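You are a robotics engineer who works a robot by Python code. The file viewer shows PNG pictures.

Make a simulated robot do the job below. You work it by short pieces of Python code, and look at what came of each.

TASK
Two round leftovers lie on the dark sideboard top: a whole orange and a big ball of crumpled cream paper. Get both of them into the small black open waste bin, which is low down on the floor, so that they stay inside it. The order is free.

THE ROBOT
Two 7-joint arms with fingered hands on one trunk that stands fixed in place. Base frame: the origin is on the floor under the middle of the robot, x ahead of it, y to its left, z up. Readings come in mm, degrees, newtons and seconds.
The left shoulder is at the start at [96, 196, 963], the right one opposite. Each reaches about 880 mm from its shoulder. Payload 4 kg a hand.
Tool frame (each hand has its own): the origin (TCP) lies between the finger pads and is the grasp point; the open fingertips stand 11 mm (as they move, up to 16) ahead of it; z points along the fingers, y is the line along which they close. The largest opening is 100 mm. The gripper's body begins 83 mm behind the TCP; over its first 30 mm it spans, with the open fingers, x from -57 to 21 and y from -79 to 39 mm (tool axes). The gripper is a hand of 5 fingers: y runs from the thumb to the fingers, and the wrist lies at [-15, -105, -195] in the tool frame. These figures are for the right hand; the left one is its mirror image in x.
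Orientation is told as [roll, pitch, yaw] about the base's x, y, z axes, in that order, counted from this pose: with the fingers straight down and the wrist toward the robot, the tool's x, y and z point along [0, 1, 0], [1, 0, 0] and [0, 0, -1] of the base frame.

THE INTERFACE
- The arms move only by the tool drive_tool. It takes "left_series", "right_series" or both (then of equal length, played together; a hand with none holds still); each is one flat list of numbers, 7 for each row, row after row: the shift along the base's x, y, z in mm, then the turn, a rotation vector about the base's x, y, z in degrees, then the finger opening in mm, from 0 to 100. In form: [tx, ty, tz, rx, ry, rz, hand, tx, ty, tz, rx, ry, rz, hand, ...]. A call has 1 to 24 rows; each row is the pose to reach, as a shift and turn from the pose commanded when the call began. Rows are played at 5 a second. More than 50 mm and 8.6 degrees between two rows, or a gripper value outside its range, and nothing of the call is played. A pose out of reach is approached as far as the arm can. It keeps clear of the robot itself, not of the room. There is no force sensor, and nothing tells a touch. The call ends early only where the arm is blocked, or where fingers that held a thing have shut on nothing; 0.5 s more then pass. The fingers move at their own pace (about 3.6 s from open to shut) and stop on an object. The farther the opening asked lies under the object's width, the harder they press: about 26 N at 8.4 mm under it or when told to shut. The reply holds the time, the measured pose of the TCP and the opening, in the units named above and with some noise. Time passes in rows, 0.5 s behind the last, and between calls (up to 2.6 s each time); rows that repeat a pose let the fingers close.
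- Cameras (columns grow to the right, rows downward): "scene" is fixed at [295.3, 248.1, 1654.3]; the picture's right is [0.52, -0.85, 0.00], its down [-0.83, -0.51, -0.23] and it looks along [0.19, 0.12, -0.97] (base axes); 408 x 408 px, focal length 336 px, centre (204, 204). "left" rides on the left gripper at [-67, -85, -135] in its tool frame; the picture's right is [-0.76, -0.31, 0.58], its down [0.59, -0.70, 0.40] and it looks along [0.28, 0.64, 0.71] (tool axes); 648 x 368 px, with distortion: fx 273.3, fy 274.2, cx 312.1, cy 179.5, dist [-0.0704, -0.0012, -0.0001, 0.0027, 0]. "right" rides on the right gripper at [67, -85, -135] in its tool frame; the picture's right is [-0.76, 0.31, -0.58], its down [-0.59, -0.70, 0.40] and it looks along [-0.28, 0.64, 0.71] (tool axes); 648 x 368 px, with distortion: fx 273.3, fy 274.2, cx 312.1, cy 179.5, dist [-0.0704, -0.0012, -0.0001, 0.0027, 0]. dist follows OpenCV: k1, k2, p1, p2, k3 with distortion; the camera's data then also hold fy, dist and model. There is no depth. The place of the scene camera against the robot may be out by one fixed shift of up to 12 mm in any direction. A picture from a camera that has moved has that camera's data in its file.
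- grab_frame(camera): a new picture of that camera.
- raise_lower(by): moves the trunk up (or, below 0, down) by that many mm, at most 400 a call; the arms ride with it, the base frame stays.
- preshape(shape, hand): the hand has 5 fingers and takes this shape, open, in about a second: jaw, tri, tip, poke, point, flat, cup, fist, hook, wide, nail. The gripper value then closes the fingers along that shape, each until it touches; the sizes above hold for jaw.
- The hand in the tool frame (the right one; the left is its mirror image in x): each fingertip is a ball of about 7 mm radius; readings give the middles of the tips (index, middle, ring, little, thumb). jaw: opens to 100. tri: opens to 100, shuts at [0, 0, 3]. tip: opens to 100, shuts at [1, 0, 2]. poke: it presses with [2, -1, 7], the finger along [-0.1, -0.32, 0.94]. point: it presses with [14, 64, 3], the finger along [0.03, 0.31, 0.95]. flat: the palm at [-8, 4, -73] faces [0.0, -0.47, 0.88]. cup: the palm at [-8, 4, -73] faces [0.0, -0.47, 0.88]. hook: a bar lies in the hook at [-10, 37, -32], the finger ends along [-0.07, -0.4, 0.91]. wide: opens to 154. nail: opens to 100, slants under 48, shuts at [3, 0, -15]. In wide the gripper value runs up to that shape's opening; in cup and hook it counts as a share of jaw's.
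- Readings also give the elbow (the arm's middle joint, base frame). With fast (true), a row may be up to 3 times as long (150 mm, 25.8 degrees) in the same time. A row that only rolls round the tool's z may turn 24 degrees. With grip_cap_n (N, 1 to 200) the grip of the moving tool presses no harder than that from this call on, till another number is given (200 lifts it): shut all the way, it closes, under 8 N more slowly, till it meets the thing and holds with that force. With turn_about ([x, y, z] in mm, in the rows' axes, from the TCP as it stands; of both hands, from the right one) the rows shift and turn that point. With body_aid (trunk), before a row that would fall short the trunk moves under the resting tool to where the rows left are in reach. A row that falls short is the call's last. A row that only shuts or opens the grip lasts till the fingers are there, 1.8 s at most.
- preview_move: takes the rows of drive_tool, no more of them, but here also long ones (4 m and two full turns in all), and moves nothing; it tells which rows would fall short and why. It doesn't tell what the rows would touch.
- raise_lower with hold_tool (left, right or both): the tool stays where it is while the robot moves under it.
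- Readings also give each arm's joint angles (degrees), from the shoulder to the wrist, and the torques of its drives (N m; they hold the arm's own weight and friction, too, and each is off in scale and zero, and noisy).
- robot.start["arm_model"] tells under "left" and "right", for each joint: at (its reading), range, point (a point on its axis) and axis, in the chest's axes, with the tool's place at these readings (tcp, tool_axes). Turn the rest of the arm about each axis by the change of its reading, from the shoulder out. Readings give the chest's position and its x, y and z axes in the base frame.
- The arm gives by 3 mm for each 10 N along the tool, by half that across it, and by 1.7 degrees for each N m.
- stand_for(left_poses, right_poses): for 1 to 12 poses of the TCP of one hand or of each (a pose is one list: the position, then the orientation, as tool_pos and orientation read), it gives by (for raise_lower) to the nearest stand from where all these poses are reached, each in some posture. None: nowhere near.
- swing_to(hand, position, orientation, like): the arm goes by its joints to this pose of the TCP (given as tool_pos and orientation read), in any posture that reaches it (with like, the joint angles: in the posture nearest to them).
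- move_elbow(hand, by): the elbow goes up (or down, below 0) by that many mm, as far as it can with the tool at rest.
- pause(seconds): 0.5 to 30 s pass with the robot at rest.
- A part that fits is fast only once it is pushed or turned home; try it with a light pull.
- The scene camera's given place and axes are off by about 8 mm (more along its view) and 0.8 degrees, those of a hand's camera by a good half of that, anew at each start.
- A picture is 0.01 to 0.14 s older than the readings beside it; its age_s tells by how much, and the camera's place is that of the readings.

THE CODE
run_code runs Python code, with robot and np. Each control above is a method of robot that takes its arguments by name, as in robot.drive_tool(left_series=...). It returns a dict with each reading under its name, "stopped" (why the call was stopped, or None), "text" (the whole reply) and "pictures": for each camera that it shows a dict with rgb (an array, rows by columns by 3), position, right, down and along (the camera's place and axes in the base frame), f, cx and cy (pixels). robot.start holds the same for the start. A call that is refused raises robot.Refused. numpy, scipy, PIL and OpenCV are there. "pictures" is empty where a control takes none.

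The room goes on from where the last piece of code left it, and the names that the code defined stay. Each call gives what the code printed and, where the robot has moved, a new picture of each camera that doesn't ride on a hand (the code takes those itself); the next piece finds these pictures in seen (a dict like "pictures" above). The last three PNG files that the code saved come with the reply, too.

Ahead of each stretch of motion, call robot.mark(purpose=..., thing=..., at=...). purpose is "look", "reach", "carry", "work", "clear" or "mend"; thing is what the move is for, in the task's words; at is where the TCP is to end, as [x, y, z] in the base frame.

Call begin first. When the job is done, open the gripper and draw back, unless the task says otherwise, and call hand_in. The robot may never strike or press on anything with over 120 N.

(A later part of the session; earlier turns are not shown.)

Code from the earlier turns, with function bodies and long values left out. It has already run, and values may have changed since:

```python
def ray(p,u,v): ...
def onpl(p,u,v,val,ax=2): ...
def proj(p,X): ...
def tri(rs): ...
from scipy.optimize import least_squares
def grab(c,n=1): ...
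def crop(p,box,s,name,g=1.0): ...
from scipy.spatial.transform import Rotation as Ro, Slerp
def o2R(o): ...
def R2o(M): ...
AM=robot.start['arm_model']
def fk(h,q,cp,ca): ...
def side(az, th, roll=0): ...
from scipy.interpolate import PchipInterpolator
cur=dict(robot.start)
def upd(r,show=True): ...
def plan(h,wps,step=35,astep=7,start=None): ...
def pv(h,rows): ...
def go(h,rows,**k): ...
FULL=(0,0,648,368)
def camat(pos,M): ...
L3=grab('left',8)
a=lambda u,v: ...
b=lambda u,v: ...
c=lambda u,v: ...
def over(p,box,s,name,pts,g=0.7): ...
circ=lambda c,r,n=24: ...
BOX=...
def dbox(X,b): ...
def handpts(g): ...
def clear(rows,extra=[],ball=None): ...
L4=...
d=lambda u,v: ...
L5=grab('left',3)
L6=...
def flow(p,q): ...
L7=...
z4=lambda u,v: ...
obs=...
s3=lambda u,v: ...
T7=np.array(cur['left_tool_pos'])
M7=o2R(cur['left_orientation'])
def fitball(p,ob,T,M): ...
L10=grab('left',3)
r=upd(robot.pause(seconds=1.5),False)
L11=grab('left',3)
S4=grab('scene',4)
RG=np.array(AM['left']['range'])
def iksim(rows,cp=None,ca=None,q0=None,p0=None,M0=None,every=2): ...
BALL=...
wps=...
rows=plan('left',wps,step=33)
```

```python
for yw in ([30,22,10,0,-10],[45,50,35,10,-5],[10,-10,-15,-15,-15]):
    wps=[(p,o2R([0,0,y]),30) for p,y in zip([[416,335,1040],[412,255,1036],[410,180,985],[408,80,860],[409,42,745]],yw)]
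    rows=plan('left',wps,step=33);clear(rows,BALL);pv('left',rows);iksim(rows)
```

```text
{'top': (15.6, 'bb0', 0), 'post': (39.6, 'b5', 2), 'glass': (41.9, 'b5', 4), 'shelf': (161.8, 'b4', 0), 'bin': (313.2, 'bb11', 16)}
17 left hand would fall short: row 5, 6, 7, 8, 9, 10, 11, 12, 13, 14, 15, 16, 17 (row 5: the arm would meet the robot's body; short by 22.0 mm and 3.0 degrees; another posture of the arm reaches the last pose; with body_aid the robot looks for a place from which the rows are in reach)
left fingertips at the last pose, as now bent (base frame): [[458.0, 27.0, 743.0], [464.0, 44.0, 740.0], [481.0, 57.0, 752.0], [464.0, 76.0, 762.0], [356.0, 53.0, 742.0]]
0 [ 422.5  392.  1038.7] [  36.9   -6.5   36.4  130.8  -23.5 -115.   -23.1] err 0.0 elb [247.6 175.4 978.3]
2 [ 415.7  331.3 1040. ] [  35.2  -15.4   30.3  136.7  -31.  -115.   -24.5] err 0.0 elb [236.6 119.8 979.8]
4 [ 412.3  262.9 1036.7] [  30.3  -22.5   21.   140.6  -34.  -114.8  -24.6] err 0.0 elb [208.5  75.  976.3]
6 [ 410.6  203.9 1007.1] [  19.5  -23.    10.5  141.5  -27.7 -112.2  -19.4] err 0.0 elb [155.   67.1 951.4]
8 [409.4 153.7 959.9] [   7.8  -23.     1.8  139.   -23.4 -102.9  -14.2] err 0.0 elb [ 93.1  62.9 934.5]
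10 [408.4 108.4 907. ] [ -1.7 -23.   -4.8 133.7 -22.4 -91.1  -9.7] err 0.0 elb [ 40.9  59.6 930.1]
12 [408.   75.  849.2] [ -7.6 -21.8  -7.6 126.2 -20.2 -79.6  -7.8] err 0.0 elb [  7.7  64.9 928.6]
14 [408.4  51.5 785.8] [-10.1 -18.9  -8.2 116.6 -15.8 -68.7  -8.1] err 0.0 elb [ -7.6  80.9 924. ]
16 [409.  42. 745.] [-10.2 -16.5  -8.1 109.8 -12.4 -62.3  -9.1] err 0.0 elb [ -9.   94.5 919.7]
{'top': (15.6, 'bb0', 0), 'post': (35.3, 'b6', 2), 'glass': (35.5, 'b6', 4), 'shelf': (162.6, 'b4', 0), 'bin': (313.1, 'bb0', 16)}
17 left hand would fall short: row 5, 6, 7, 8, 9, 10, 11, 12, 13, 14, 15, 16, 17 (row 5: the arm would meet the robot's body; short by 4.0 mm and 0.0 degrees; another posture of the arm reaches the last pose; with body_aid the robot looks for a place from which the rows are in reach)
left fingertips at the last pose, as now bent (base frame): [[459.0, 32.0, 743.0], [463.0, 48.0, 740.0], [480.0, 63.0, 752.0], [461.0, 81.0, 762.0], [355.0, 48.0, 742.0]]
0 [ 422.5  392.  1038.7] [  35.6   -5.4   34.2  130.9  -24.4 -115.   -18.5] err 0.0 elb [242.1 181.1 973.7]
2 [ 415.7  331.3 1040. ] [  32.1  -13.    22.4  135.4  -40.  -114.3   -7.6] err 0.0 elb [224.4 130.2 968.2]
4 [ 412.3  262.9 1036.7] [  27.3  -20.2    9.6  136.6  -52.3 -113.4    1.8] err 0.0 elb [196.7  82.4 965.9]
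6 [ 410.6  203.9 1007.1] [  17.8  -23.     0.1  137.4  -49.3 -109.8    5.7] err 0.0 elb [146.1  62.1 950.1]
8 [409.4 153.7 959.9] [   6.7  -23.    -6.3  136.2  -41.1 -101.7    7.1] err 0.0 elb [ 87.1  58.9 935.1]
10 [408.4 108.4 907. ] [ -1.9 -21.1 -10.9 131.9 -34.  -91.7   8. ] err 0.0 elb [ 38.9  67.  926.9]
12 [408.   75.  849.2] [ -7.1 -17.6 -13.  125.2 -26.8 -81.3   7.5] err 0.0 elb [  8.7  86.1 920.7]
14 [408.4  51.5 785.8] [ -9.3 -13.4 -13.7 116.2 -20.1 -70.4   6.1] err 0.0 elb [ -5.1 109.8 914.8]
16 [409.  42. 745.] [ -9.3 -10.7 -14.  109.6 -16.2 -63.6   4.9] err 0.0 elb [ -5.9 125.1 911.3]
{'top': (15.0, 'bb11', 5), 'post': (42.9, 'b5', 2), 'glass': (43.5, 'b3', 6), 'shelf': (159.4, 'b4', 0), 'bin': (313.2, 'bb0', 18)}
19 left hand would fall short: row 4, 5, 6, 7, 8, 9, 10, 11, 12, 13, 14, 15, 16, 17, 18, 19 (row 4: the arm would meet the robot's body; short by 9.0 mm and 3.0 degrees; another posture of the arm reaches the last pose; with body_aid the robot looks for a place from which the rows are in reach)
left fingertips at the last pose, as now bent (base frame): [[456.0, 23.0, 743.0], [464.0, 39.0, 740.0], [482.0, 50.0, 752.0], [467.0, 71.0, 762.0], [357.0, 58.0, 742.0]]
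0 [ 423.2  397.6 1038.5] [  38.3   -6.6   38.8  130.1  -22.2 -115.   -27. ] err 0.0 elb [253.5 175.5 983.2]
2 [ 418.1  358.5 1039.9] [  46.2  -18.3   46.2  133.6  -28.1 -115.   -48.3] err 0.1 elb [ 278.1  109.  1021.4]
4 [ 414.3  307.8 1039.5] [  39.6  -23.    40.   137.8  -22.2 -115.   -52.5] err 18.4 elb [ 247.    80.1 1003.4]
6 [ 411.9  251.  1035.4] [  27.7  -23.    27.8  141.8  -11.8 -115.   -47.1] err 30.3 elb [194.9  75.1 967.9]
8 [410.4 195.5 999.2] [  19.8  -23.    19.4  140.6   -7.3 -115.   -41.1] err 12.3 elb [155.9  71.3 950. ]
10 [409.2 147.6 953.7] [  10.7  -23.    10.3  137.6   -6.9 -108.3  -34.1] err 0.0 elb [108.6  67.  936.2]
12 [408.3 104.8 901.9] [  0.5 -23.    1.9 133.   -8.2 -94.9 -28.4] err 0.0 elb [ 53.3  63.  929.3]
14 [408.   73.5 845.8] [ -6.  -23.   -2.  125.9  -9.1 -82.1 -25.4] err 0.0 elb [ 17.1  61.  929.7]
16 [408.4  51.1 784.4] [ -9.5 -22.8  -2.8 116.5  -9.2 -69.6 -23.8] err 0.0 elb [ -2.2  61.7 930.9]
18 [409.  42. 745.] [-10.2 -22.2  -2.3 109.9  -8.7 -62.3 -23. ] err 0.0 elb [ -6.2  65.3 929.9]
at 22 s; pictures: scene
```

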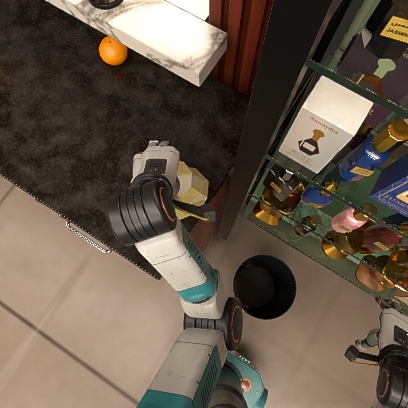

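```python
for yw,ro in (([55,75,70,45,25],0),([60,85,85,60,35],0),([55,70,60,40,20],-6)):
    wps=[(p,o2R([ro*k,0,y]),30) for p,y,k in zip([[412,335,1040],[404,255,1036],[404,185,985],[406,85,860],[410,42,745]],yw,[1,1,1,.3,0])]
    rows=plan('left',wps,step=33);clear(rows,BALL);pv('left',rows);iksim(rows,every=3)
```

```text
{'top': (15.4, 'bb11', 0), 'post': (38.6, 'b6', 4), 'glass': (38.6, 'b7', 6), 'shelf': (160.1, 'b5', 0), 'bin': (312.8, 'bb0', 20)}
21 left hand would fall short: row 7, 8, 9, 10, 11, 12, 13, 14, 15, 16, 17, 18, 19, 20, 21 (row 7: the arm would meet the robot's body; short by 13.0 mm and 3.0 degrees; another posture of the arm reaches the last pose; with body_aid the robot looks for a place from which the rows are in reach)
left fingertips at the last pose, as now bent (base frame): [[458.0, 58.0, 743.0], [454.0, 74.0, 740.0], [461.0, 95.0, 752.0], [436.0, 101.0, 762.0], [360.0, 20.0, 742.0]]
0 [ 423.   398.9 1038.5] [  35.9   -4.5   35.3  130.2  -23.1 -115.   -19.3] err 0.0 elb [243.4 186.7 974.4]
3 [ 413.4  345.  1040. ] [  32.7  -12.5   22.9  134.1  -43.8 -113.5   -3.7] err 0.0 elb [227.6 133.7 969.6]
6 [ 404.6  271.6 1037.4] [  29.1  -21.4    7.8  131.2  -68.6 -114.6   18.8] err 0.0 elb [204.3  74.6 973.8]
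9 [404.  198.2 997.7] [  18.4  -23.    -5.8  128.8  -68.1 -115.    32.9] err 1.8 elb [148.9  59.2 952.6]
12 [404.5 135.7 933.7] [   6.8  -22.7  -14.9  124.9  -60.9 -107.6   41.6] err 0.0 elb [ 86.5  56.4 936.1]
15 [406.   85.4 860.8] [ -2.1 -18.9 -20.1 119.  -51.3 -94.8  44.6] err 0.0 elb [ 36.6  75.1 923.7]
18 [408.6  51.6 779.9] [ -5.9 -13.2 -22.3 109.5 -42.5 -80.3  45.7] err 0.0 elb [ 13.3 106.8 914.1]
20 [410.  42. 745.] [ -6.1 -10.5 -22.8 104.6 -39.  -73.9  45.5] err 0.0 elb [ 11.3 121.7 910.5]
{'top': (15.3, 'bb11', 0), 'post': (37.2, 'b7', 5), 'glass': (38.1, 'b7', 14), 'shelf': (159.5, 'b5', 0), 'bin': (312.8, 'bb11', 22)}
23 left hand would fall short: row 8, 9, 10, 11, 12, 13, 14, 15, 16, 17, 18, 19, 20, 21, 22, 23 (row 8: the arm would meet the robot's body; short by 7.0 mm and 2.0 degrees; another posture of the arm reaches the last pose; with body_aid the robot looks for a place from which the rows are in reach)
left fingertips at the last pose, as now bent (base frame): [[455.0, 66.0, 743.0], [448.0, 82.0, 740.0], [451.0, 103.0, 752.0], [425.0, 105.0, 762.0], [365.0, 12.0, 742.0]]
0 [ 423.2  400.1 1038.4] [  36.    -4.4   35.4  130.   -22.9 -114.9  -19.4] err 0.0 elb [243.6 187.5 974.6]
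3 [ 415.3  357.8 1039.9] [  33.5  -11.2   25.   133.2  -41.9 -113.2   -4.7] err 0.0 elb [231.8 142.3 970.8]
6 [ 407.8  304.6 1039.3] [  31.4  -18.4   13.1  130.9  -64.3 -113.8   15.1] err 0.0 elb [217.8  94.6 974.5]
9 [ 404.  242. 1032.] [  25.9  -23.     1.4  127.5  -75.8 -115.    33.1] err 12.5 elb [187.   62.7 969. ]
12 [404.  173.  973.6] [  14.3  -23.   -10.4  123.3  -71.5 -115.    51.1] err 15.6 elb [127.1  56.9 945.8]
15 [405.  114.8 907.4] [   7.1  -22.5  -17.4  117.1  -63.7 -111.1   57. ] err 0.0 elb [ 88.   56.5 936.3]
18 [406.7  72.1 833.4] [ -0.6 -18.1 -22.3 111.4 -54.1 -97.5  58.6] err 0.0 elb [ 44.6  78.2 922.8]
21 [409.5  44.8 756.6] [ -3.7 -11.8 -24.9 103.3 -44.8 -82.4  57.4] err 0.0 elb [ 25.3 113.5 911.9]
22 [410.  42. 745.] [ -3.8 -10.7 -25.2 101.9 -43.4 -80.1  57. ] err 0.0 elb [ 24.3 119.6 910.5]
{'top': (11.1, 'bb11', 4), 'post': (30.7, 'b6', 3), 'glass': (31.5, 'b7', 5), 'shelf': (158.8, 'b5', 0), 'bin': (312.9, 'bb11', 18)}
19 left hand would fall short: row 7, 8, 9, 10, 11, 12, 13, 14, 15, 16, 17, 18, 19 (row 7: the arm would meet the robot's body; short by 33.0 mm and 2.0 degrees; another posture of the arm reaches the last pose; with body_aid the robot looks for a place from which the rows are in reach)
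left fingertips at the last pose, as now bent (base frame): [[460.0, 54.0, 743.0], [457.0, 71.0, 740.0], [465.0, 91.0, 752.0], [441.0, 99.0, 762.0], [358.0, 25.0, 742.0]]
0 [ 423.   399.6 1038.6] [  36.2   -4.7   36.2  130.3  -22.4 -115.   -19.1] err 0.0 elb [244.5 186.  975.3]
3 [ 412.9  341.3 1040. ] [  33.   -15.1   26.5  136.6  -40.6 -112.    -2. ] err 0.0 elb [227.1 120.1 972.7]
6 [ 404.   247.8 1034.6] [  24.7  -23.     4.2  135.9  -63.6 -113.1   22.1] err 0.0 elb [181.5  64.1 965.4]
9 [404.  171.9 972.5] [   9.1  -23.    -8.8  134.4  -55.7 -106.7   31.9] err 0.0 elb [ 99.6  57.7 938.1]
12 [405.2 108.1 897.9] [ -1.4 -21.3 -16.6 126.3 -50.8 -95.9  38.1] err 0.0 elb [ 41.1  63.2 928.6]
15 [407.3  63.7 813.7] [ -6.6 -16.2 -19.9 115.6 -43.4 -82.7  40.1] err 0.0 elb [ 10.5  90.2 919.2]
18 [410.  42. 745.] [ -7.2 -10.9 -21.2 105.8 -36.3 -71.   38.9] err 0.0 elb [  5.3 120.5 911.2]
at 22 s; pictures: scene
```

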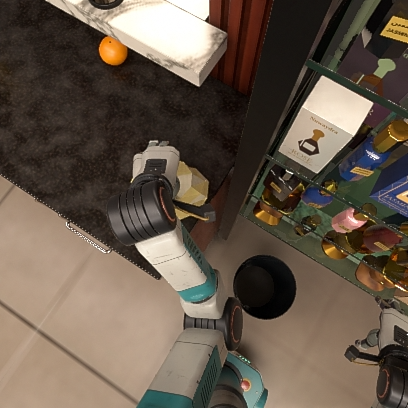

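```python
def ikq2(pt,Mt,cp,ca,q2,q0):
    def f(x):
        q=np.r_[x[0],q2,x[1:]];T,M,_=fk('left',q,cp,ca);return np.r_[T-pt,3*Ro.from_matrix(M@Mt.T).as_rotvec(degrees=True)]
    s=least_squares(f,np.r_[q0[0],q0[2:]]);return np.r_[s.x[0],q2,s.x[1:]],np.linalg.norm(s.fun)
for dz in (0,50,80):
  for pt,yw in (([424.5,405,1038],32),([415,335,1040],26),([410,255,1036],18),([410,180,985],10)):
    out=[]
    for q2 in (-4,5,15,30):
        q,e=ikq2(np.array(pt),o2R([0,0,yw]),np.array([12-dz*.15,0,1247+dz]),cur['chest axes'],q2,np.array(cur['left_joint angles']));out.append((int(q[3]),int(q[5])))
    print(dz,pt,out)
```

```text
0 [424.5, 405, 1038] [(129, -115), (129, -118), (129, -119), (129, -116)]
0 [415, 335, 1040] [(136, -121), (136, -123), (136, -123), (136, -120)]
0 [410, 255, 1036] [(141, -124), (141, -126), (141, -125), (141, -122)]
0 [410, 180, 985] [(140, -114), (140, -115), (140, -116), (140, -113)]
50 [424.5, 405, 1038] [(126, -107), (126, -109), (126, -109), (126, -106)]
50 [415, 335, 1040] [(134, -111), (134, -113), (134, -113), (134, -110)]
50 [410, 255, 1036] [(138, -113), (138, -114), (138, -114), (138, -111)]
50 [410, 180, 985] [(136, -103), (136, -104), (136, -104), (136, -103)]
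80 [424.5, 405, 1038] [(124, -102), (124, -103), (124, -103), (124, -101)]
80 [415, 335, 1040] [(131, -105), (131, -107), (131, -106), (131, -104)]
80 [410, 255, 1036] [(136, -106), (136, -108), (136, -108), (136, -105)]
80 [410, 180, 985] [(132, -96), (132, -97), (132, -98), (132, -97)]
at 22 s; pictures: none, as the robot has not moved
```

```python
r=upd(robot.raise_lower(by=75,hold_tool='both'));print(r['left_fingertips'])
L12=grab('left',3);crop(L12,(210,120,480,368),4,'a.png',1.3)
wps=[(p,o2R([0,0,y]),30) for p,y in zip([[416,335,1040],[412,255,1036],[410,180,985],[408,80,860],[409,42,745]],[30,24,14,2,-8])]
rows=plan('left',wps,step=33);clear(rows,BALL);pv('left',rows);iksim(rows)
```

```text
stopped None
t 23.2
left_tool_pos [425.0, 405.4, 1036.9]
left_orientation [0.0, -0.1, 32.1]
left_finger_gap 95.3
left_joint angles [26.4, -9.0, 40.1, 125.8, -16.4, -101.3, -19.6]
left_joint torques [12.83, 2.61, -3.34, 5.42, 0.11, 0.68, -0.06]
left_elbow [196.5, 162.5, 1020.4]
right_tool_pos [433.1, -127.2, 821.3]
right_elbow [22.9, -231.4, 977.4]
chest position [5.8, -0.7, 1320.9]
chest axes [[0.9999, 0.0, -0.0168], [0.0, 1.0, 0.0], [0.0168, 0.0, 0.9999]]
trunk travel left (down, up) [-520.0, 227.0]
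[[-5.4, 50.1, 2.0], [10.8, 51.6, 5.6], [27.0, 67.8, -6.9], [42.9, 45.6, -16.9], [1.1, -54.7, 4.6]]
{'top': (15.0, 'bb11', 0), 'post': (39.5, 'b6', 1), 'glass': (41.5, 'b5', 4), 'shelf': (161.8, 'b4', 0), 'bin': (313.1, 'bb0', 16)}
17 every row is in reach
left fingertips at the last pose, as now bent (base frame): [[457.0, 29.0, 744.0], [462.0, 46.0, 741.0], [480.0, 59.0, 753.0], [460.0, 78.0, 763.0], [355.0, 51.0, 742.0]]
0 [ 422.8  392.  1038. ] [  25.9  -10.3   38.7  127.3  -17.6 -101.9  -19.3] err 0.0 elb [ 190.8  152.6 1021.6]
2 [ 415.7  331.3 1040. ] [  22.1  -17.2   31.4  133.2  -22.7 -102.3  -17.8] err 0.0 elb [ 169.9  109.2 1020.1]
4 [ 412.3  262.9 1036.7] [  16.2  -23.    21.   136.7  -26.4 -101.1  -15.9] err 0.0 elb [ 136.8   71.4 1019.2]
6 [ 410.6  203.9 1007.1] [  6.3 -23.   10.3 136.  -23.8 -96.4 -11.1] err 0.0 elb [  85.1   66.3 1006.9]
8 [409.4 153.7 959.9] [ -2.4 -23.    3.  131.6 -21.7 -86.8  -8.2] err 0.0 elb [  37.1   62.8 1003. ]
10 [408.4 108.4 907. ] [ -8.5 -23.   -1.9 124.4 -21.2 -76.   -5.9] err 0.0 elb [   3.7   60.5 1004.5]
12 [408.   75.  849.2] [-11.3 -21.5  -3.9 115.1 -19.2 -65.6  -5.1] err 0.0 elb [ -12.3   67.7 1003. ]
14 [408.4  51.5 785.8] [-11.2 -18.5  -4.6 103.6 -15.7 -55.4  -5.6] err 0.0 elb [-12.9  84.1 997. ]
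16 [409.  42. 745.] [ -9.8 -16.2  -4.8  95.4 -12.9 -49.   -6.5] err 0.0 elb [ -6.   97.3 992. ]
at 23 s; pictures: scene, a.png
```

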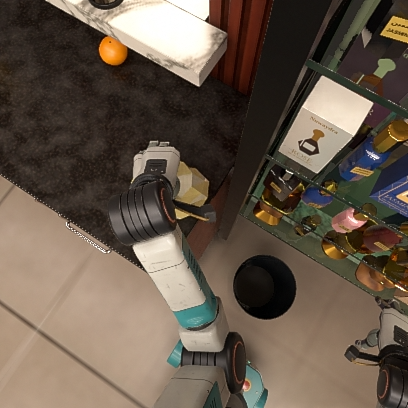

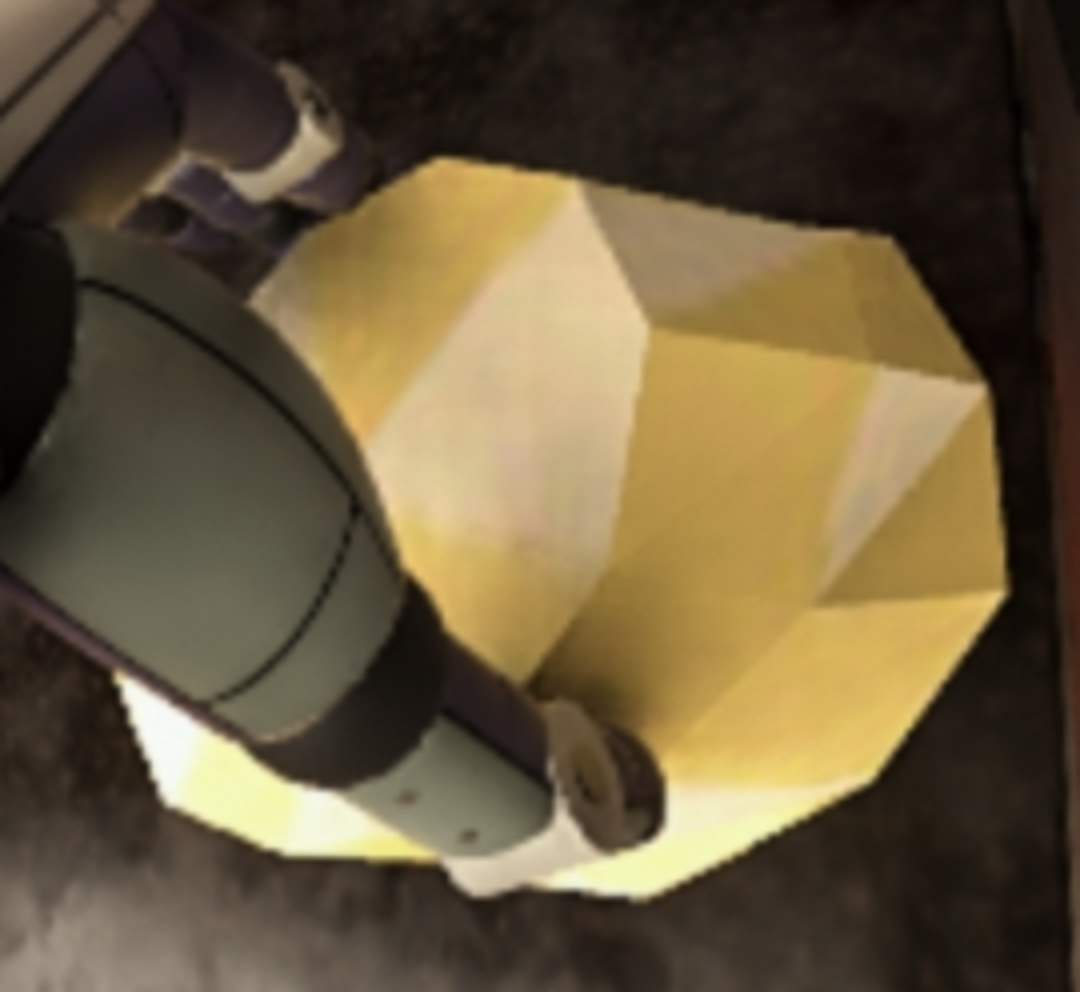

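```python
wps=[(p,o2R([0,0,y]),30) for p,y in zip([[416,335,1041],[412,255,1037],[410,180,995],[410,85,900],[412,41,805]],[30,24,14,2,-8])]
rows=plan('left',wps,step=33);clear(rows,BALL)
if pv('left',rows):
    r=go('left',rows)
    L13=grab('left',3);crop(L13,FULL,2,'a.png',0.8);R3=grab('right',3);crop(R3,FULL,2,'b.png',0.8)
```

```text
{'top': (15.2, 'bb0', 0), 'post': (39.6, 'b6', 1), 'glass': (41.3, 'b5', 4), 'shelf': (161.5, 'b4', 0), 'bin': (372.3, 'bb11', 15)}
16 every row is in reach
left fingertips at the last pose, as now bent (base frame): [[460.0, 28.0, 804.0], [465.0, 45.0, 801.0], [483.0, 58.0, 813.0], [463.0, 77.0, 823.0], [358.0, 50.0, 802.0]]
stopped None
t 27.0
left_tool_pos [411.3, 41.6, 804.9]
left_orientation [-0.3, -0.1, -8.1]
left_finger_gap 93.9
left_joint angles [0.6, 12.5, -33.8, 105.9, -7.5, -65.7, 30.5]
left_joint torques [7.34, -0.68, 1.75, 7.48, -0.43, 0.72, 0.01]
left_elbow [48.0, 250.2, 985.1]
right_tool_pos [433.2, -127.2, 822.1]
right_elbow [23.0, -228.3, 980.3]
chest position [4.3, 0.1, 1322.2]
chest axes [[0.9999, 0.0, -0.0166], [0.0, 1.0, 0.0], [0.0166, 0.0, 0.9999]]
trunk travel left (down, up) [-520.0, 227.0]
at 27 s; pictures: scene, a.png, b.png
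```

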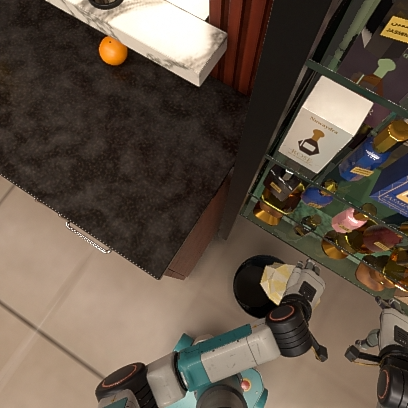

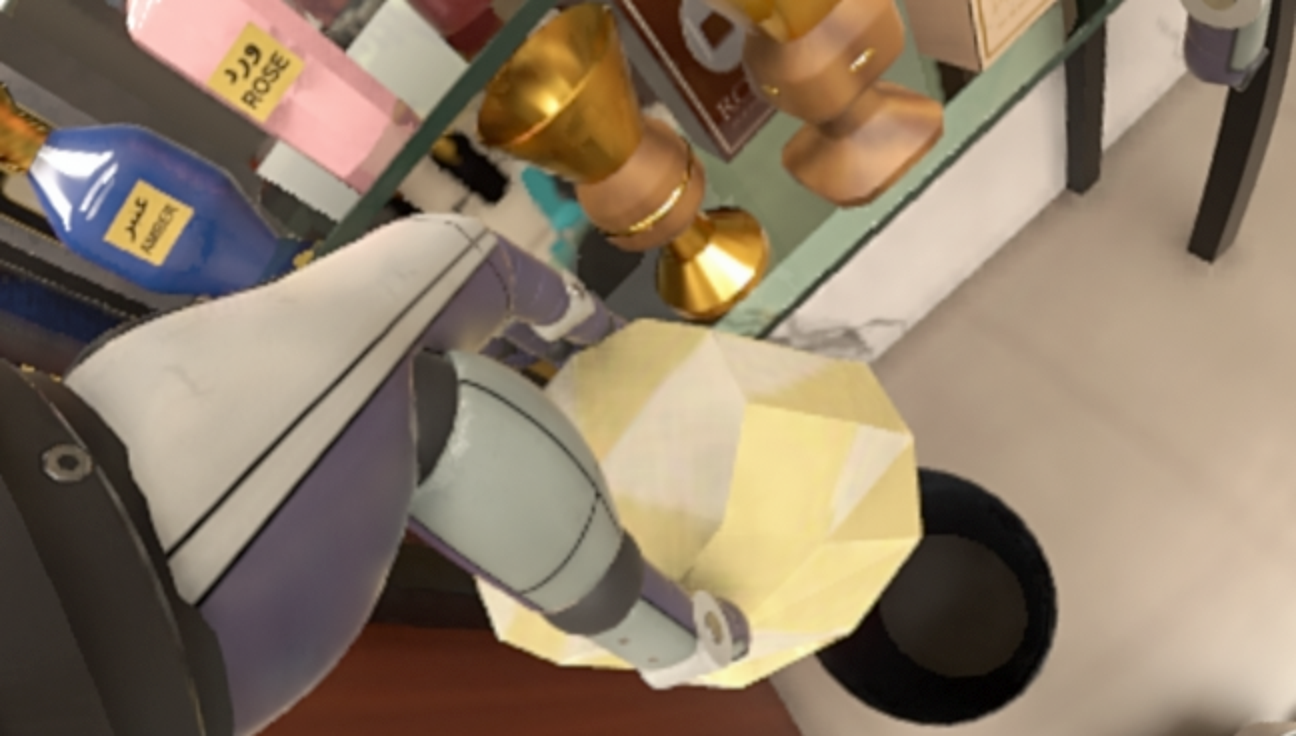

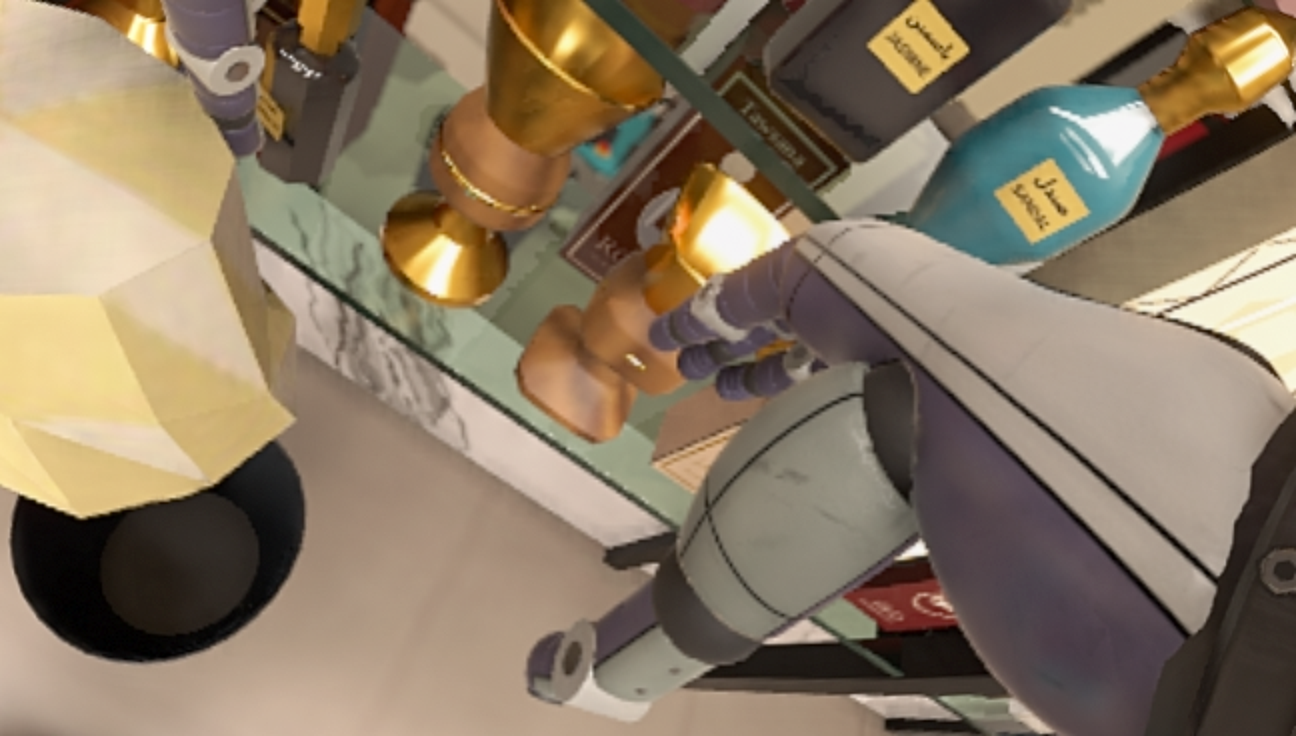

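```python
r=upd(robot.raise_lower(by=-350))
L14=grab('left',3);R4=grab('right',3)
over(L14,FULL,2,'a.png',circ([412.8,42.3,310],121.5,40));over(R4,FULL,2,'b.png',circ([412.8,42.3,310],121.5,40))
```

```text
stopped None
t 31.8
left_tool_pos [412.8, 40.8, 455.4]
left_orientation [-0.4, -0.1, -8.1]
left_finger_gap 91.3
left_joint angles [-2.1, 4.1, -25.4, 115.9, -14.5, -63.8, 18.7]
left_joint torques [3.1, -1.79, -0.64, 7.08, -0.28, 0.76, -0.02]
left_elbow [23.0, 208.4, 629.9]
right_tool_pos [433.1, -125.9, 475.5]
right_elbow [20.8, -209.7, 629.8]
chest position [74.3, 0.5, 972.1]
chest axes [[0.9685, 0.0, -0.249], [0.0, 1.0, 0.0], [0.249, 0.0, 0.9685]]
trunk travel left (down, up) [-170.0, 577.0]
at 32 s; pictures: scene, a.png, b.png
```

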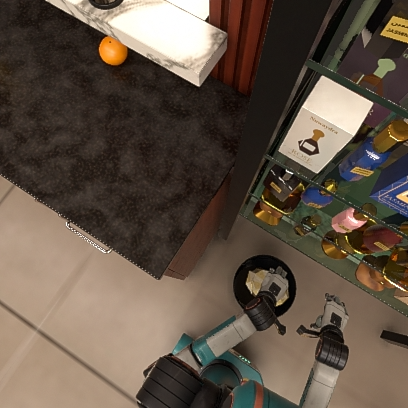

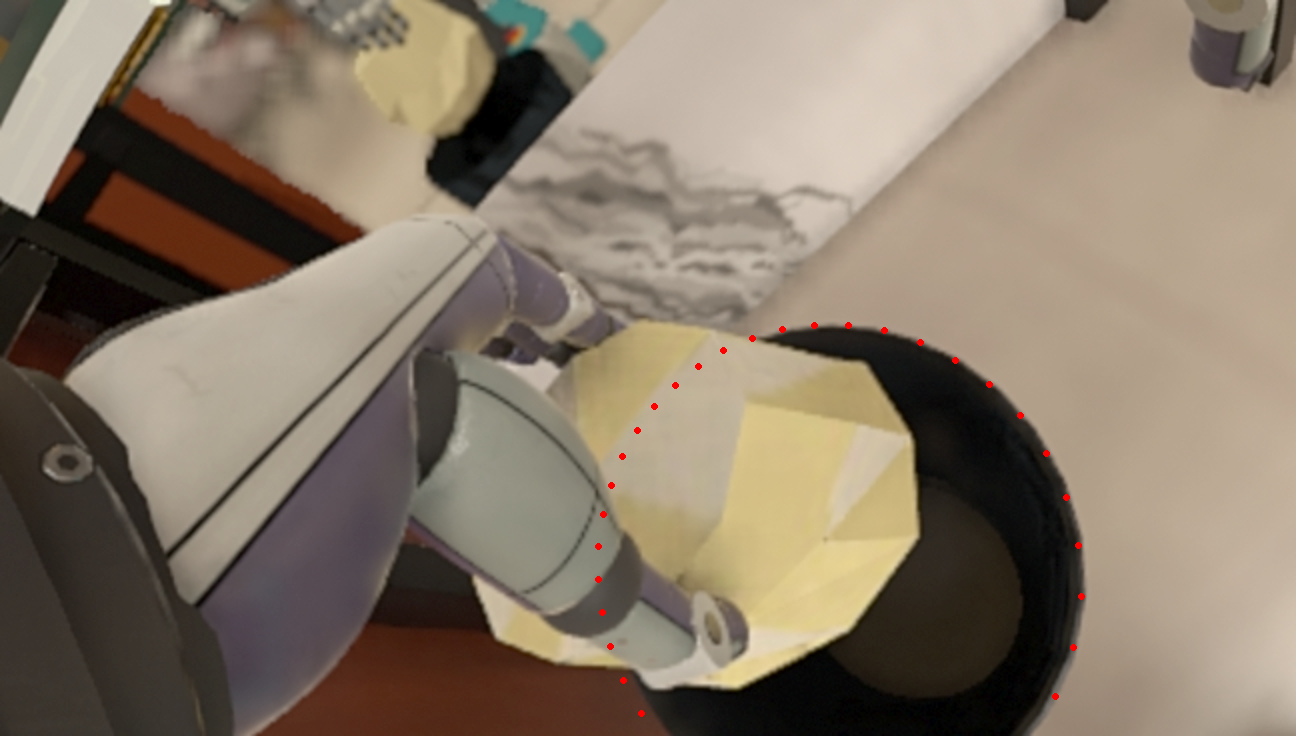

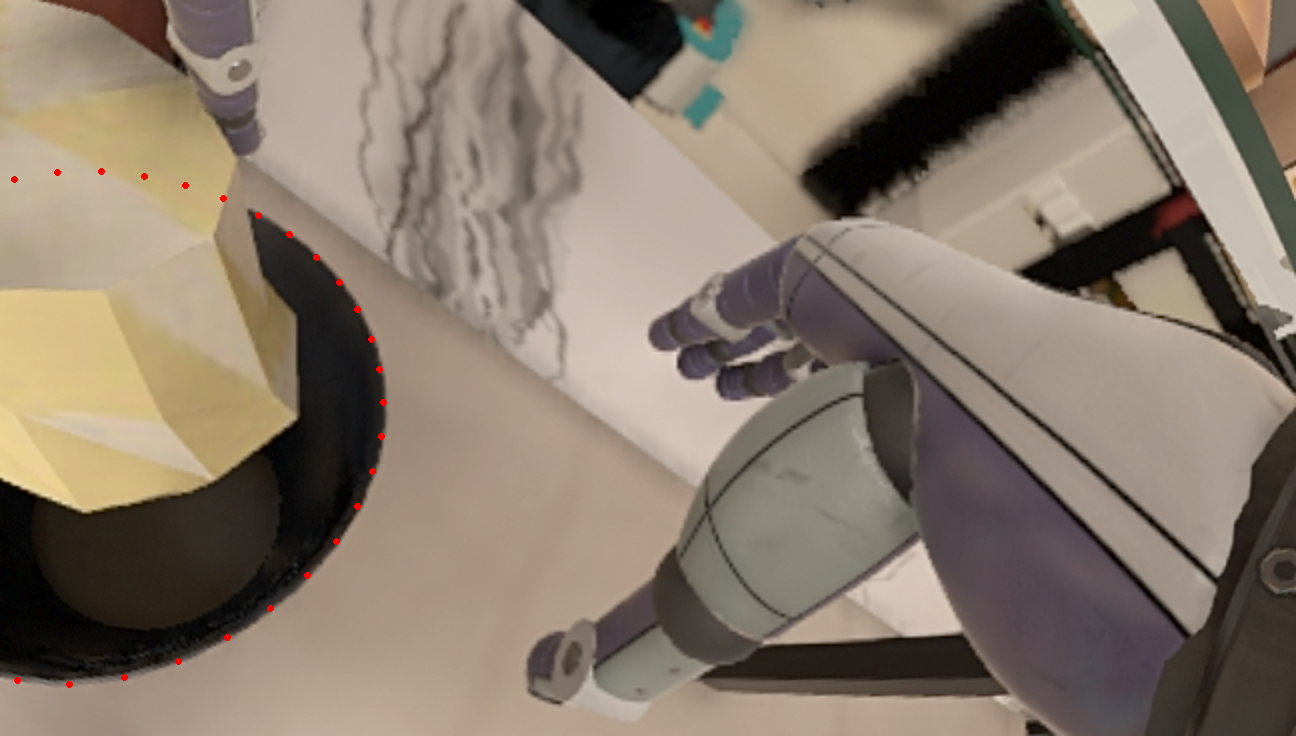

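```python
rows=plan('left',[([416,43,330],o2R([0,2,-10]),30),([421,43,212],o2R([0,6,-12]),30)],step=32)
clear(rows);clear(rows,BALL);iksim(rows,every=4)
if pv('left',rows):
    r=go('left',rows)
    L15=grab('left',3);R5=grab('right',3);crop(L15,FULL,2,'a.png',0.7);over(R5,FULL,2,'b.png',circ([412.8,42.3,310],121.5,40))
```

```text
{'top': (197.8, 'wrist', 7), 'post': (185.1, 'mcp4', 8), 'glass': (117.9, 'palm', 0), 'shelf': (575.1, 'wrist', 0), 'bin': (34.9, 'cam', 8)}
{'top': (197.8, 'wrist', 7), 'post': (165.2, 'b1', 8), 'glass': (117.9, 'palm', 0), 'shelf': (575.1, 'wrist', 0), 'bin': (12.8, 'b0', 8)}
0 [413.   41.1 442.2] [ -1.8   4.2 -25.3 113.2 -14.4 -61.3  19.1] err 0.0 elb [ 23.9 208.7 630.2]
4 [416.4  43.  317.2] [  3.2   3.4 -24.8  87.  -14.5 -42.4  22.1] err 0.0 elb [ 53.7 204.  625.3]
8 [421.  43. 212.] [ 14.7  -1.3 -23.9  53.9 -16.8 -25.1  24.9] err 0.0 elb [123.  176.4 624.8]
9 every row is in reach
left fingertips at the last pose, as now bent (base frame): [[466.0, 27.0, 205.0], [471.0, 44.0, 203.0], [492.0, 56.0, 212.0], [474.0, 76.0, 225.0], [369.0, 55.0, 214.0]]
stopped None
t 34.1
left_tool_pos [418.2, 42.7, 214.1]
left_orientation [0.1, 6.2, -12.3]
left_finger_gap 91.5
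left_joint angles [17.4, 4.4, -37.1, 54.9, -17.0, -27.8, 39.1]
left_joint torques [6.67, -1.77, 0.85, 5.59, -0.38, 0.45, 0.01]
left_elbow [137.1, 203.6, 625.7]
right_tool_pos [433.3, -126.7, 473.9]
right_elbow [20.8, -209.7, 629.8]
chest position [74.3, 0.5, 972.2]
chest axes [[0.9685, 0.0, -0.2489], [0.0, 1.0, 0.0], [0.2489, 0.0, 0.9685]]
trunk travel left (down, up) [-170.0, 577.0]
at 34 s; pictures: scene, a.png, b.png
```

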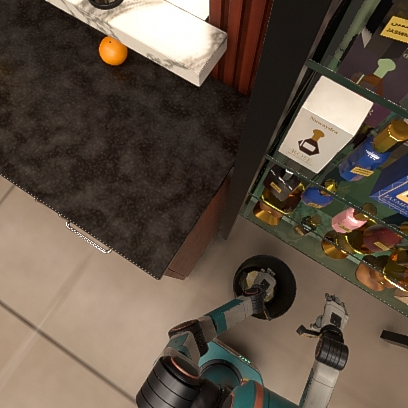

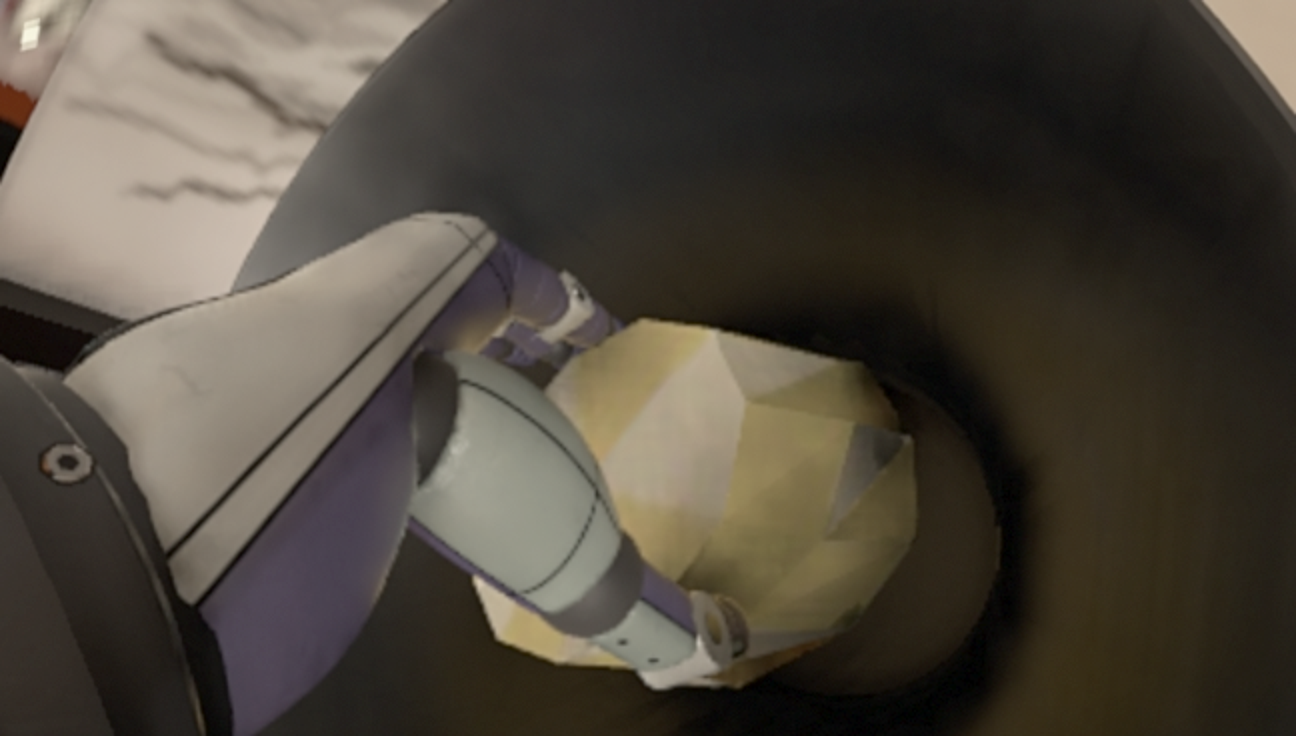

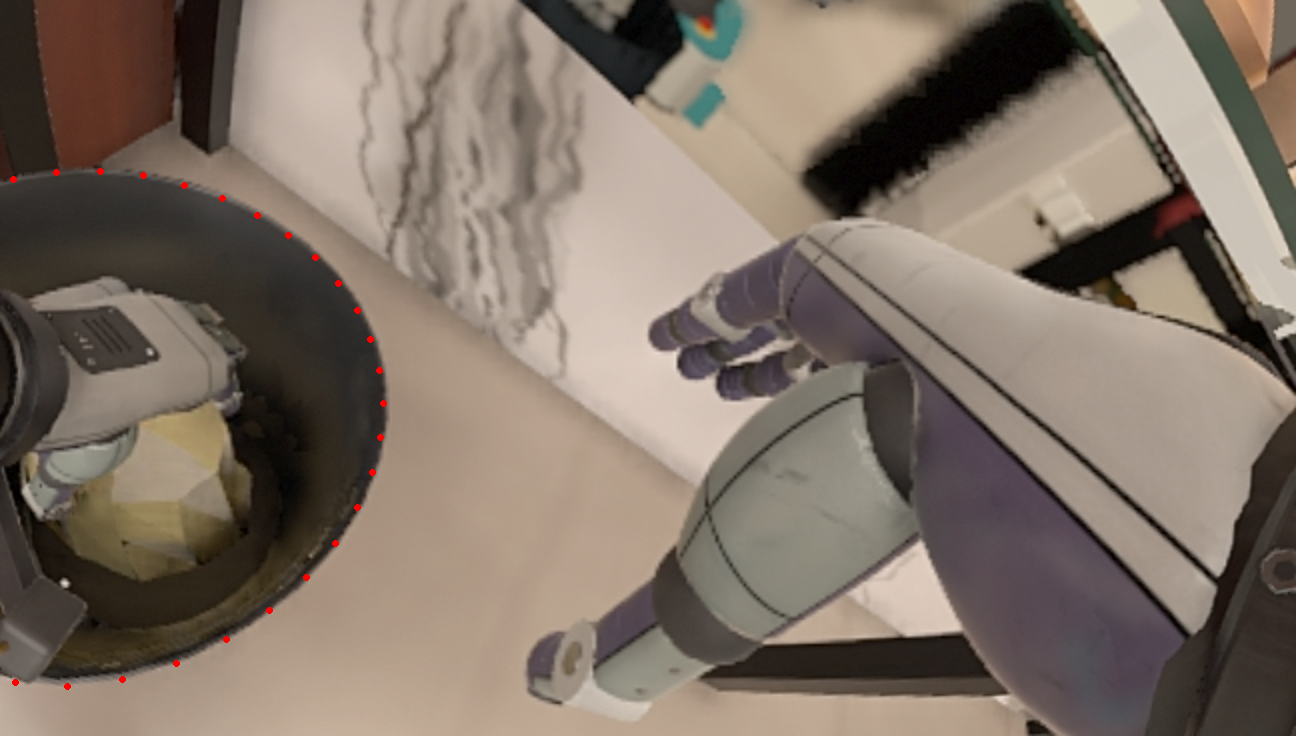

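```python
S5=grab('scene',8)
def edgepts(p,c,rmax,angs,thr=None):
    from scipy.ndimage import map_coordinates
    im=p['rgb'].astype(float);A=im[...,0];out=[]
    for t in np.radians(angs):
        rs=np.arange(0,rmax,0.1);u=c[0]+rs*np.cos(t);v=c[1]+rs*np.sin(t)
        a_=map_coordinates(A,[v-.5,u-.5],order=3);g=np.gradient(a_);i=np.argmin(g);out.append((u[i],v[i]))
    return out
eS=edgepts(S5,(113,50.5),19,np.arange(0,240,15))
eL=[(220+u/12,135+v/12) for u,v in [(490,215),(535,290),(553,380),(548,470),(520,545),(470,600),(420,627)]]
eL3=[(250+u/7,5+v/7) for u,v in [(470,98),(540,76),(605,98)]]
def fitsph(sets,x0=[656,735,928,33]):
    rs=[ray(p,*uv) for p,e in sets for uv in e]
    s=least_squares(lambda q:[np.linalg.norm(np.cross(q[:3]-o,dd))-q[3] for o,dd in rs],x0);print(s.x,'rms',np.sqrt(np.mean(s.fun**2)));return s.x
fitsph([(S5,eS),(L4,eL)]);fitsph([(S5,eS),(L3,eL3)]);O=fitsph([(S5,eS),(L4,eL),(L3,eL3)])
print('back corner',tri([ray(L4,1082/2,152/2),ray(L5,1087/2,87/2),ray(L6,1031/2,80/2)]))
for z in (885,895,905):print(z,onpl(L5,1087/2,87/2,z),onpl(L7,880/2,62/2,z),onpl(L7,500/2,215/2,z),onpl(S5,247,95.6,z))
```

```text
[653.8 729.4 934.2  33.8] rms 0.7831815646512038
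[654.7 732.3 929.3  33.4] rms 0.6676688103422592
[655.  732.  930.3  33.3] rms 1.0714989525878948
back corner (array([760.5, 335.5, 878.3]), [np.float64(0.5921563845074412), np.float64(1.1529437278843007), np.float64(1.2370967238868076)])
885 [753.6 337.6 885. ] [754.  349.9 885. ] [755.5 751.5 885. ] [747.3 397.1 885. ]
895 [743.6 339.  895. ] [741.2 348.3 895. ] [742.6 735.8 895. ] [741.5 395.2 895. ]
905 [733.6 340.5 905. ] [728.4 346.7 905. ] [729.8 720.2 905. ] [735.6 393.2 905. ]
at 34 s; pictures: none, as the robot has not moved
```

```python
BOX['top']=([250,333,0],[760,2000,897])
O=np.array([655,732,930.])
def chest(H):
    x=PchipInterpolator([967.4,972.1,1247.3,1322],[77.2,74.3,11.8,4.5])(H);t=np.radians(PchipInterpolator([967.4,972.1,1247.3,1322],[14.78,14.42,2.2,0.95])(H))
    return np.array([x,0,H]),[[np.cos(t),0,-np.sin(t)],[0,1,0],[np.sin(t),0,np.cos(t)]]
def gcl(T,M):
    o={}
    for g in (90,64):
        for n,p,rad in handpts(g):
            for k in('top','shelf'):
                d_=dbox(T+M@np.array(p,float),BOX[k])-rad
                if k not in o or d_<o[k][0]:o[k]=(round(float(d_)),n)
    return o
for az in (-10,0,10,20):
  for th in (25,32,40):
    for ro in (0,-12):
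        M=side(az,th,ro);T=O-M@np.array([7,0,2]);W=T+M@np.array([15,-105,-195])
        print(az,th,ro,T,gcl(T,M),[int(np.linalg.norm(W-chest(H)[0]-[19.6,196,0])) for H in (1130,1170,1200,1230)])
```

```text
-10 25 0 [656.1 731.8 937.2] {'top': (-1, 'lit'), 'shelf': (37, 'mcp1')} [630, 644, 655, 667]
-10 25 -12 [656.3 733.2 937.1] {'top': (-7, 'lit'), 'shelf': (45, 'mcp1')} [632, 644, 654, 666]
-10 32 0 [657.  731.7 937. ] {'top': (3, 'lit'), 'shelf': (29, 'mcp1')} [632, 644, 654, 665]
-10 32 -12 [657.2 733.1 936.9] {'top': (-3, 'lit'), 'shelf': (36, 'palm')} [636, 647, 656, 667]
-10 40 0 [657.9 731.5 936.6] {'top': (8, 'lit'), 'shelf': (22, 'mcp1')} [636, 647, 657, 667]
-10 40 -12 [658.1 732.9 936.5] {'top': (2, 'ring'), 'shelf': (23, 'palm')} [643, 653, 661, 671]
0 25 0 [656.1 732.  937.2] {'top': (-1, 'lit'), 'shelf': (40, 'mcp1')} [616, 630, 642, 655]
0 25 -12 [656.1 733.5 937.1] {'top': (-7, 'lit'), 'shelf': (43, 'cam')} [620, 632, 643, 655]
0 32 0 [657. 732. 937.] {'top': (3, 'lit'), 'shelf': (32, 'mcp1')} [620, 633, 643, 655]
0 32 -12 [656.9 733.5 936.9] {'top': (-3, 'lit'), 'shelf': (28, 'cam')} [626, 637, 647, 658]
0 40 0 [658.  732.  936.6] {'top': (8, 'lit'), 'shelf': (16, 'cam')} [627, 639, 648, 659]
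0 40 -12 [657.9 733.5 936.5] {'top': (2, 'ring'), 'shelf': (16, 'cam')} [636, 646, 655, 665]
10 25 0 [656.1 732.2 937.2] {'top': (-1, 'lit'), 'shelf': (31, 'cam')} [611, 625, 637, 650]
10 25 -12 [655.8 733.6 937.1] {'top': (-7, 'lit'), 'shelf': (29, 'cam')} [615, 628, 639, 651]
10 32 0 [657.  732.3 937. ] {'top': (3, 'lit'), 'shelf': (16, 'cam')} [616, 629, 640, 651]
10 32 -12 [656.7 733.8 936.9] {'top': (-3, 'lit'), 'shelf': (16, 'cam')} [623, 635, 645, 656]
10 40 0 [657.9 732.5 936.6] {'top': (8, 'lit'), 'shelf': (2, 'cam')} [625, 637, 647, 657]
10 40 -12 [657.6 733.9 936.5] {'top': (2, 'ring'), 'shelf': (9, 'cam')} [636, 646, 655, 665]
20 25 0 [656.1 732.4 937.2] {'top': (-1, 'lit'), 'shelf': (11, 'cam')} [614, 629, 640, 653]
20 25 -12 [655.5 733.7 937.1] {'top': (-7, 'lit'), 'shelf': (13, 'cam')} [619, 632, 643, 655]
20 32 0 [656.9 732.7 937. ] {'top': (3, 'lit'), 'shelf': (-3, 'cam')} [620, 633, 644, 656]
20 32 -12 [656.3 734.  936.9] {'top': (-3, 'lit'), 'shelf': (5, 'cam')} [628, 640, 650, 661]
20 40 0 [657.8 733.  936.6] {'top': (8, 'lit'), 'shelf': (-6, 'cam')} [631, 643, 652, 663]
20 40 -12 [657.2 734.3 936.5] {'top': (2, 'ring'), 'shelf': (6, 'palm')} [643, 653, 662, 672]
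at 34 s; pictures: none, as the robot has not moved
```

```python
for az,th,ro in [(0,28,10),(0,30,12),(-3,32,10),(0,25,18),(4,25,15)]:
    M=side(az,th,ro);T=O-M@np.array([7,0,2]);W=T+M@np.array([15,-105,-195])
    print(az,th,ro,T,gcl(T,M),[int(np.linalg.norm(W-chest(H)[0]-[19.6,196,0])) for H in (1130,1170,1200,1230)])
robot.mark(purpose='clear',thing='ball of crumpled cream paper',at=[415,45,370])
r=go('left',[[0,0,0,0,0,0,122]]);print(r['left_fingertips'])
R6=grab('right',3);over(R6,FULL,2,'a.png',circ([412.8,42.3,310],121.5,40))
L16=grab('left',3);crop(L16,FULL,2,'b.png',0.7)
wps=[([415,44,345],o2R([0,2,-6]),110),([412,90,440],o2R([-10,0,18]),100),([425,200,590],side(-20,45),100)]
rows=plan('left',wps,step=40,astep=7,start=122);clear(rows);pv('left',rows)
```

```text
0 28 10 [656.5 730.8 937. ] {'top': (7, 'lit'), 'shelf': (30, 'mcp1')} [617, 631, 643, 656]
0 30 12 [656.7 730.5 936.9] {'top': (9, 'lit'), 'shelf': (26, 'mcp1')} [617, 632, 643, 656]
-3 32 10 [656.9 730.7 936.9] {'top': (9, 'lit'), 'shelf': (25, 'mcp1')} [621, 635, 646, 658]
0 25 18 [656.  729.8 936.9] {'top': (11, 'lit'), 'shelf': (29, 'mcp1')} [619, 635, 648, 661]
4 25 15 [656.2 730.3 937. ] {'top': (9, 'lit'), 'shelf': (31, 'mcp1')} [614, 629, 642, 656]
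stopped None
t 35.8
left_tool_pos [418.1, 43.2, 214.2]
left_orientation [0.2, 6.1, -12.2]
left_finger_gap 122.0
left_joint angles [17.3, 4.4, -37.1, 55.1, -17.1, -27.9, 39.2]
left_joint torques [7.31, -2.27, 0.64, 5.34, -0.28, 0.55, -0.02]
left_elbow [137.1, 203.6, 625.7]
right_tool_pos [433.3, -126.7, 473.7]
right_elbow [20.8, -209.7, 629.8]
chest position [74.3, 0.5, 972.2]
chest axes [[0.9685, 0.0, -0.2489], [0.0, 1.0, 0.0], [0.2489, 0.0, 0.9685]]
trunk travel left (down, up) [-170.0, 577.0]
[[-6.6, 67.1, -7.4], [10.9, 67.8, -2.5], [27.6, 81.2, -17.3], [43.9, 65.5, -30.4], [-0.3, -69.5, -3.1]]
{'top': (51.1, 'pip4', 17), 'post': (75.1, 'idx', 17), 'glass': (75.6, 'idx', 17), 'shelf': (476.4, 'mcp1', 17), 'bin': (20.1, 'pip4', 0)}
18 every row is in reach
left fingertips at the last pose, as now bent (base frame): [[449.0, 264.0, 597.0], [441.0, 268.0, 583.0], [425.0, 288.0, 581.0], [399.0, 280.0, 579.0], [401.0, 136.0, 591.0]]
at 36 s; pictures: scene, a.png, b.png
```

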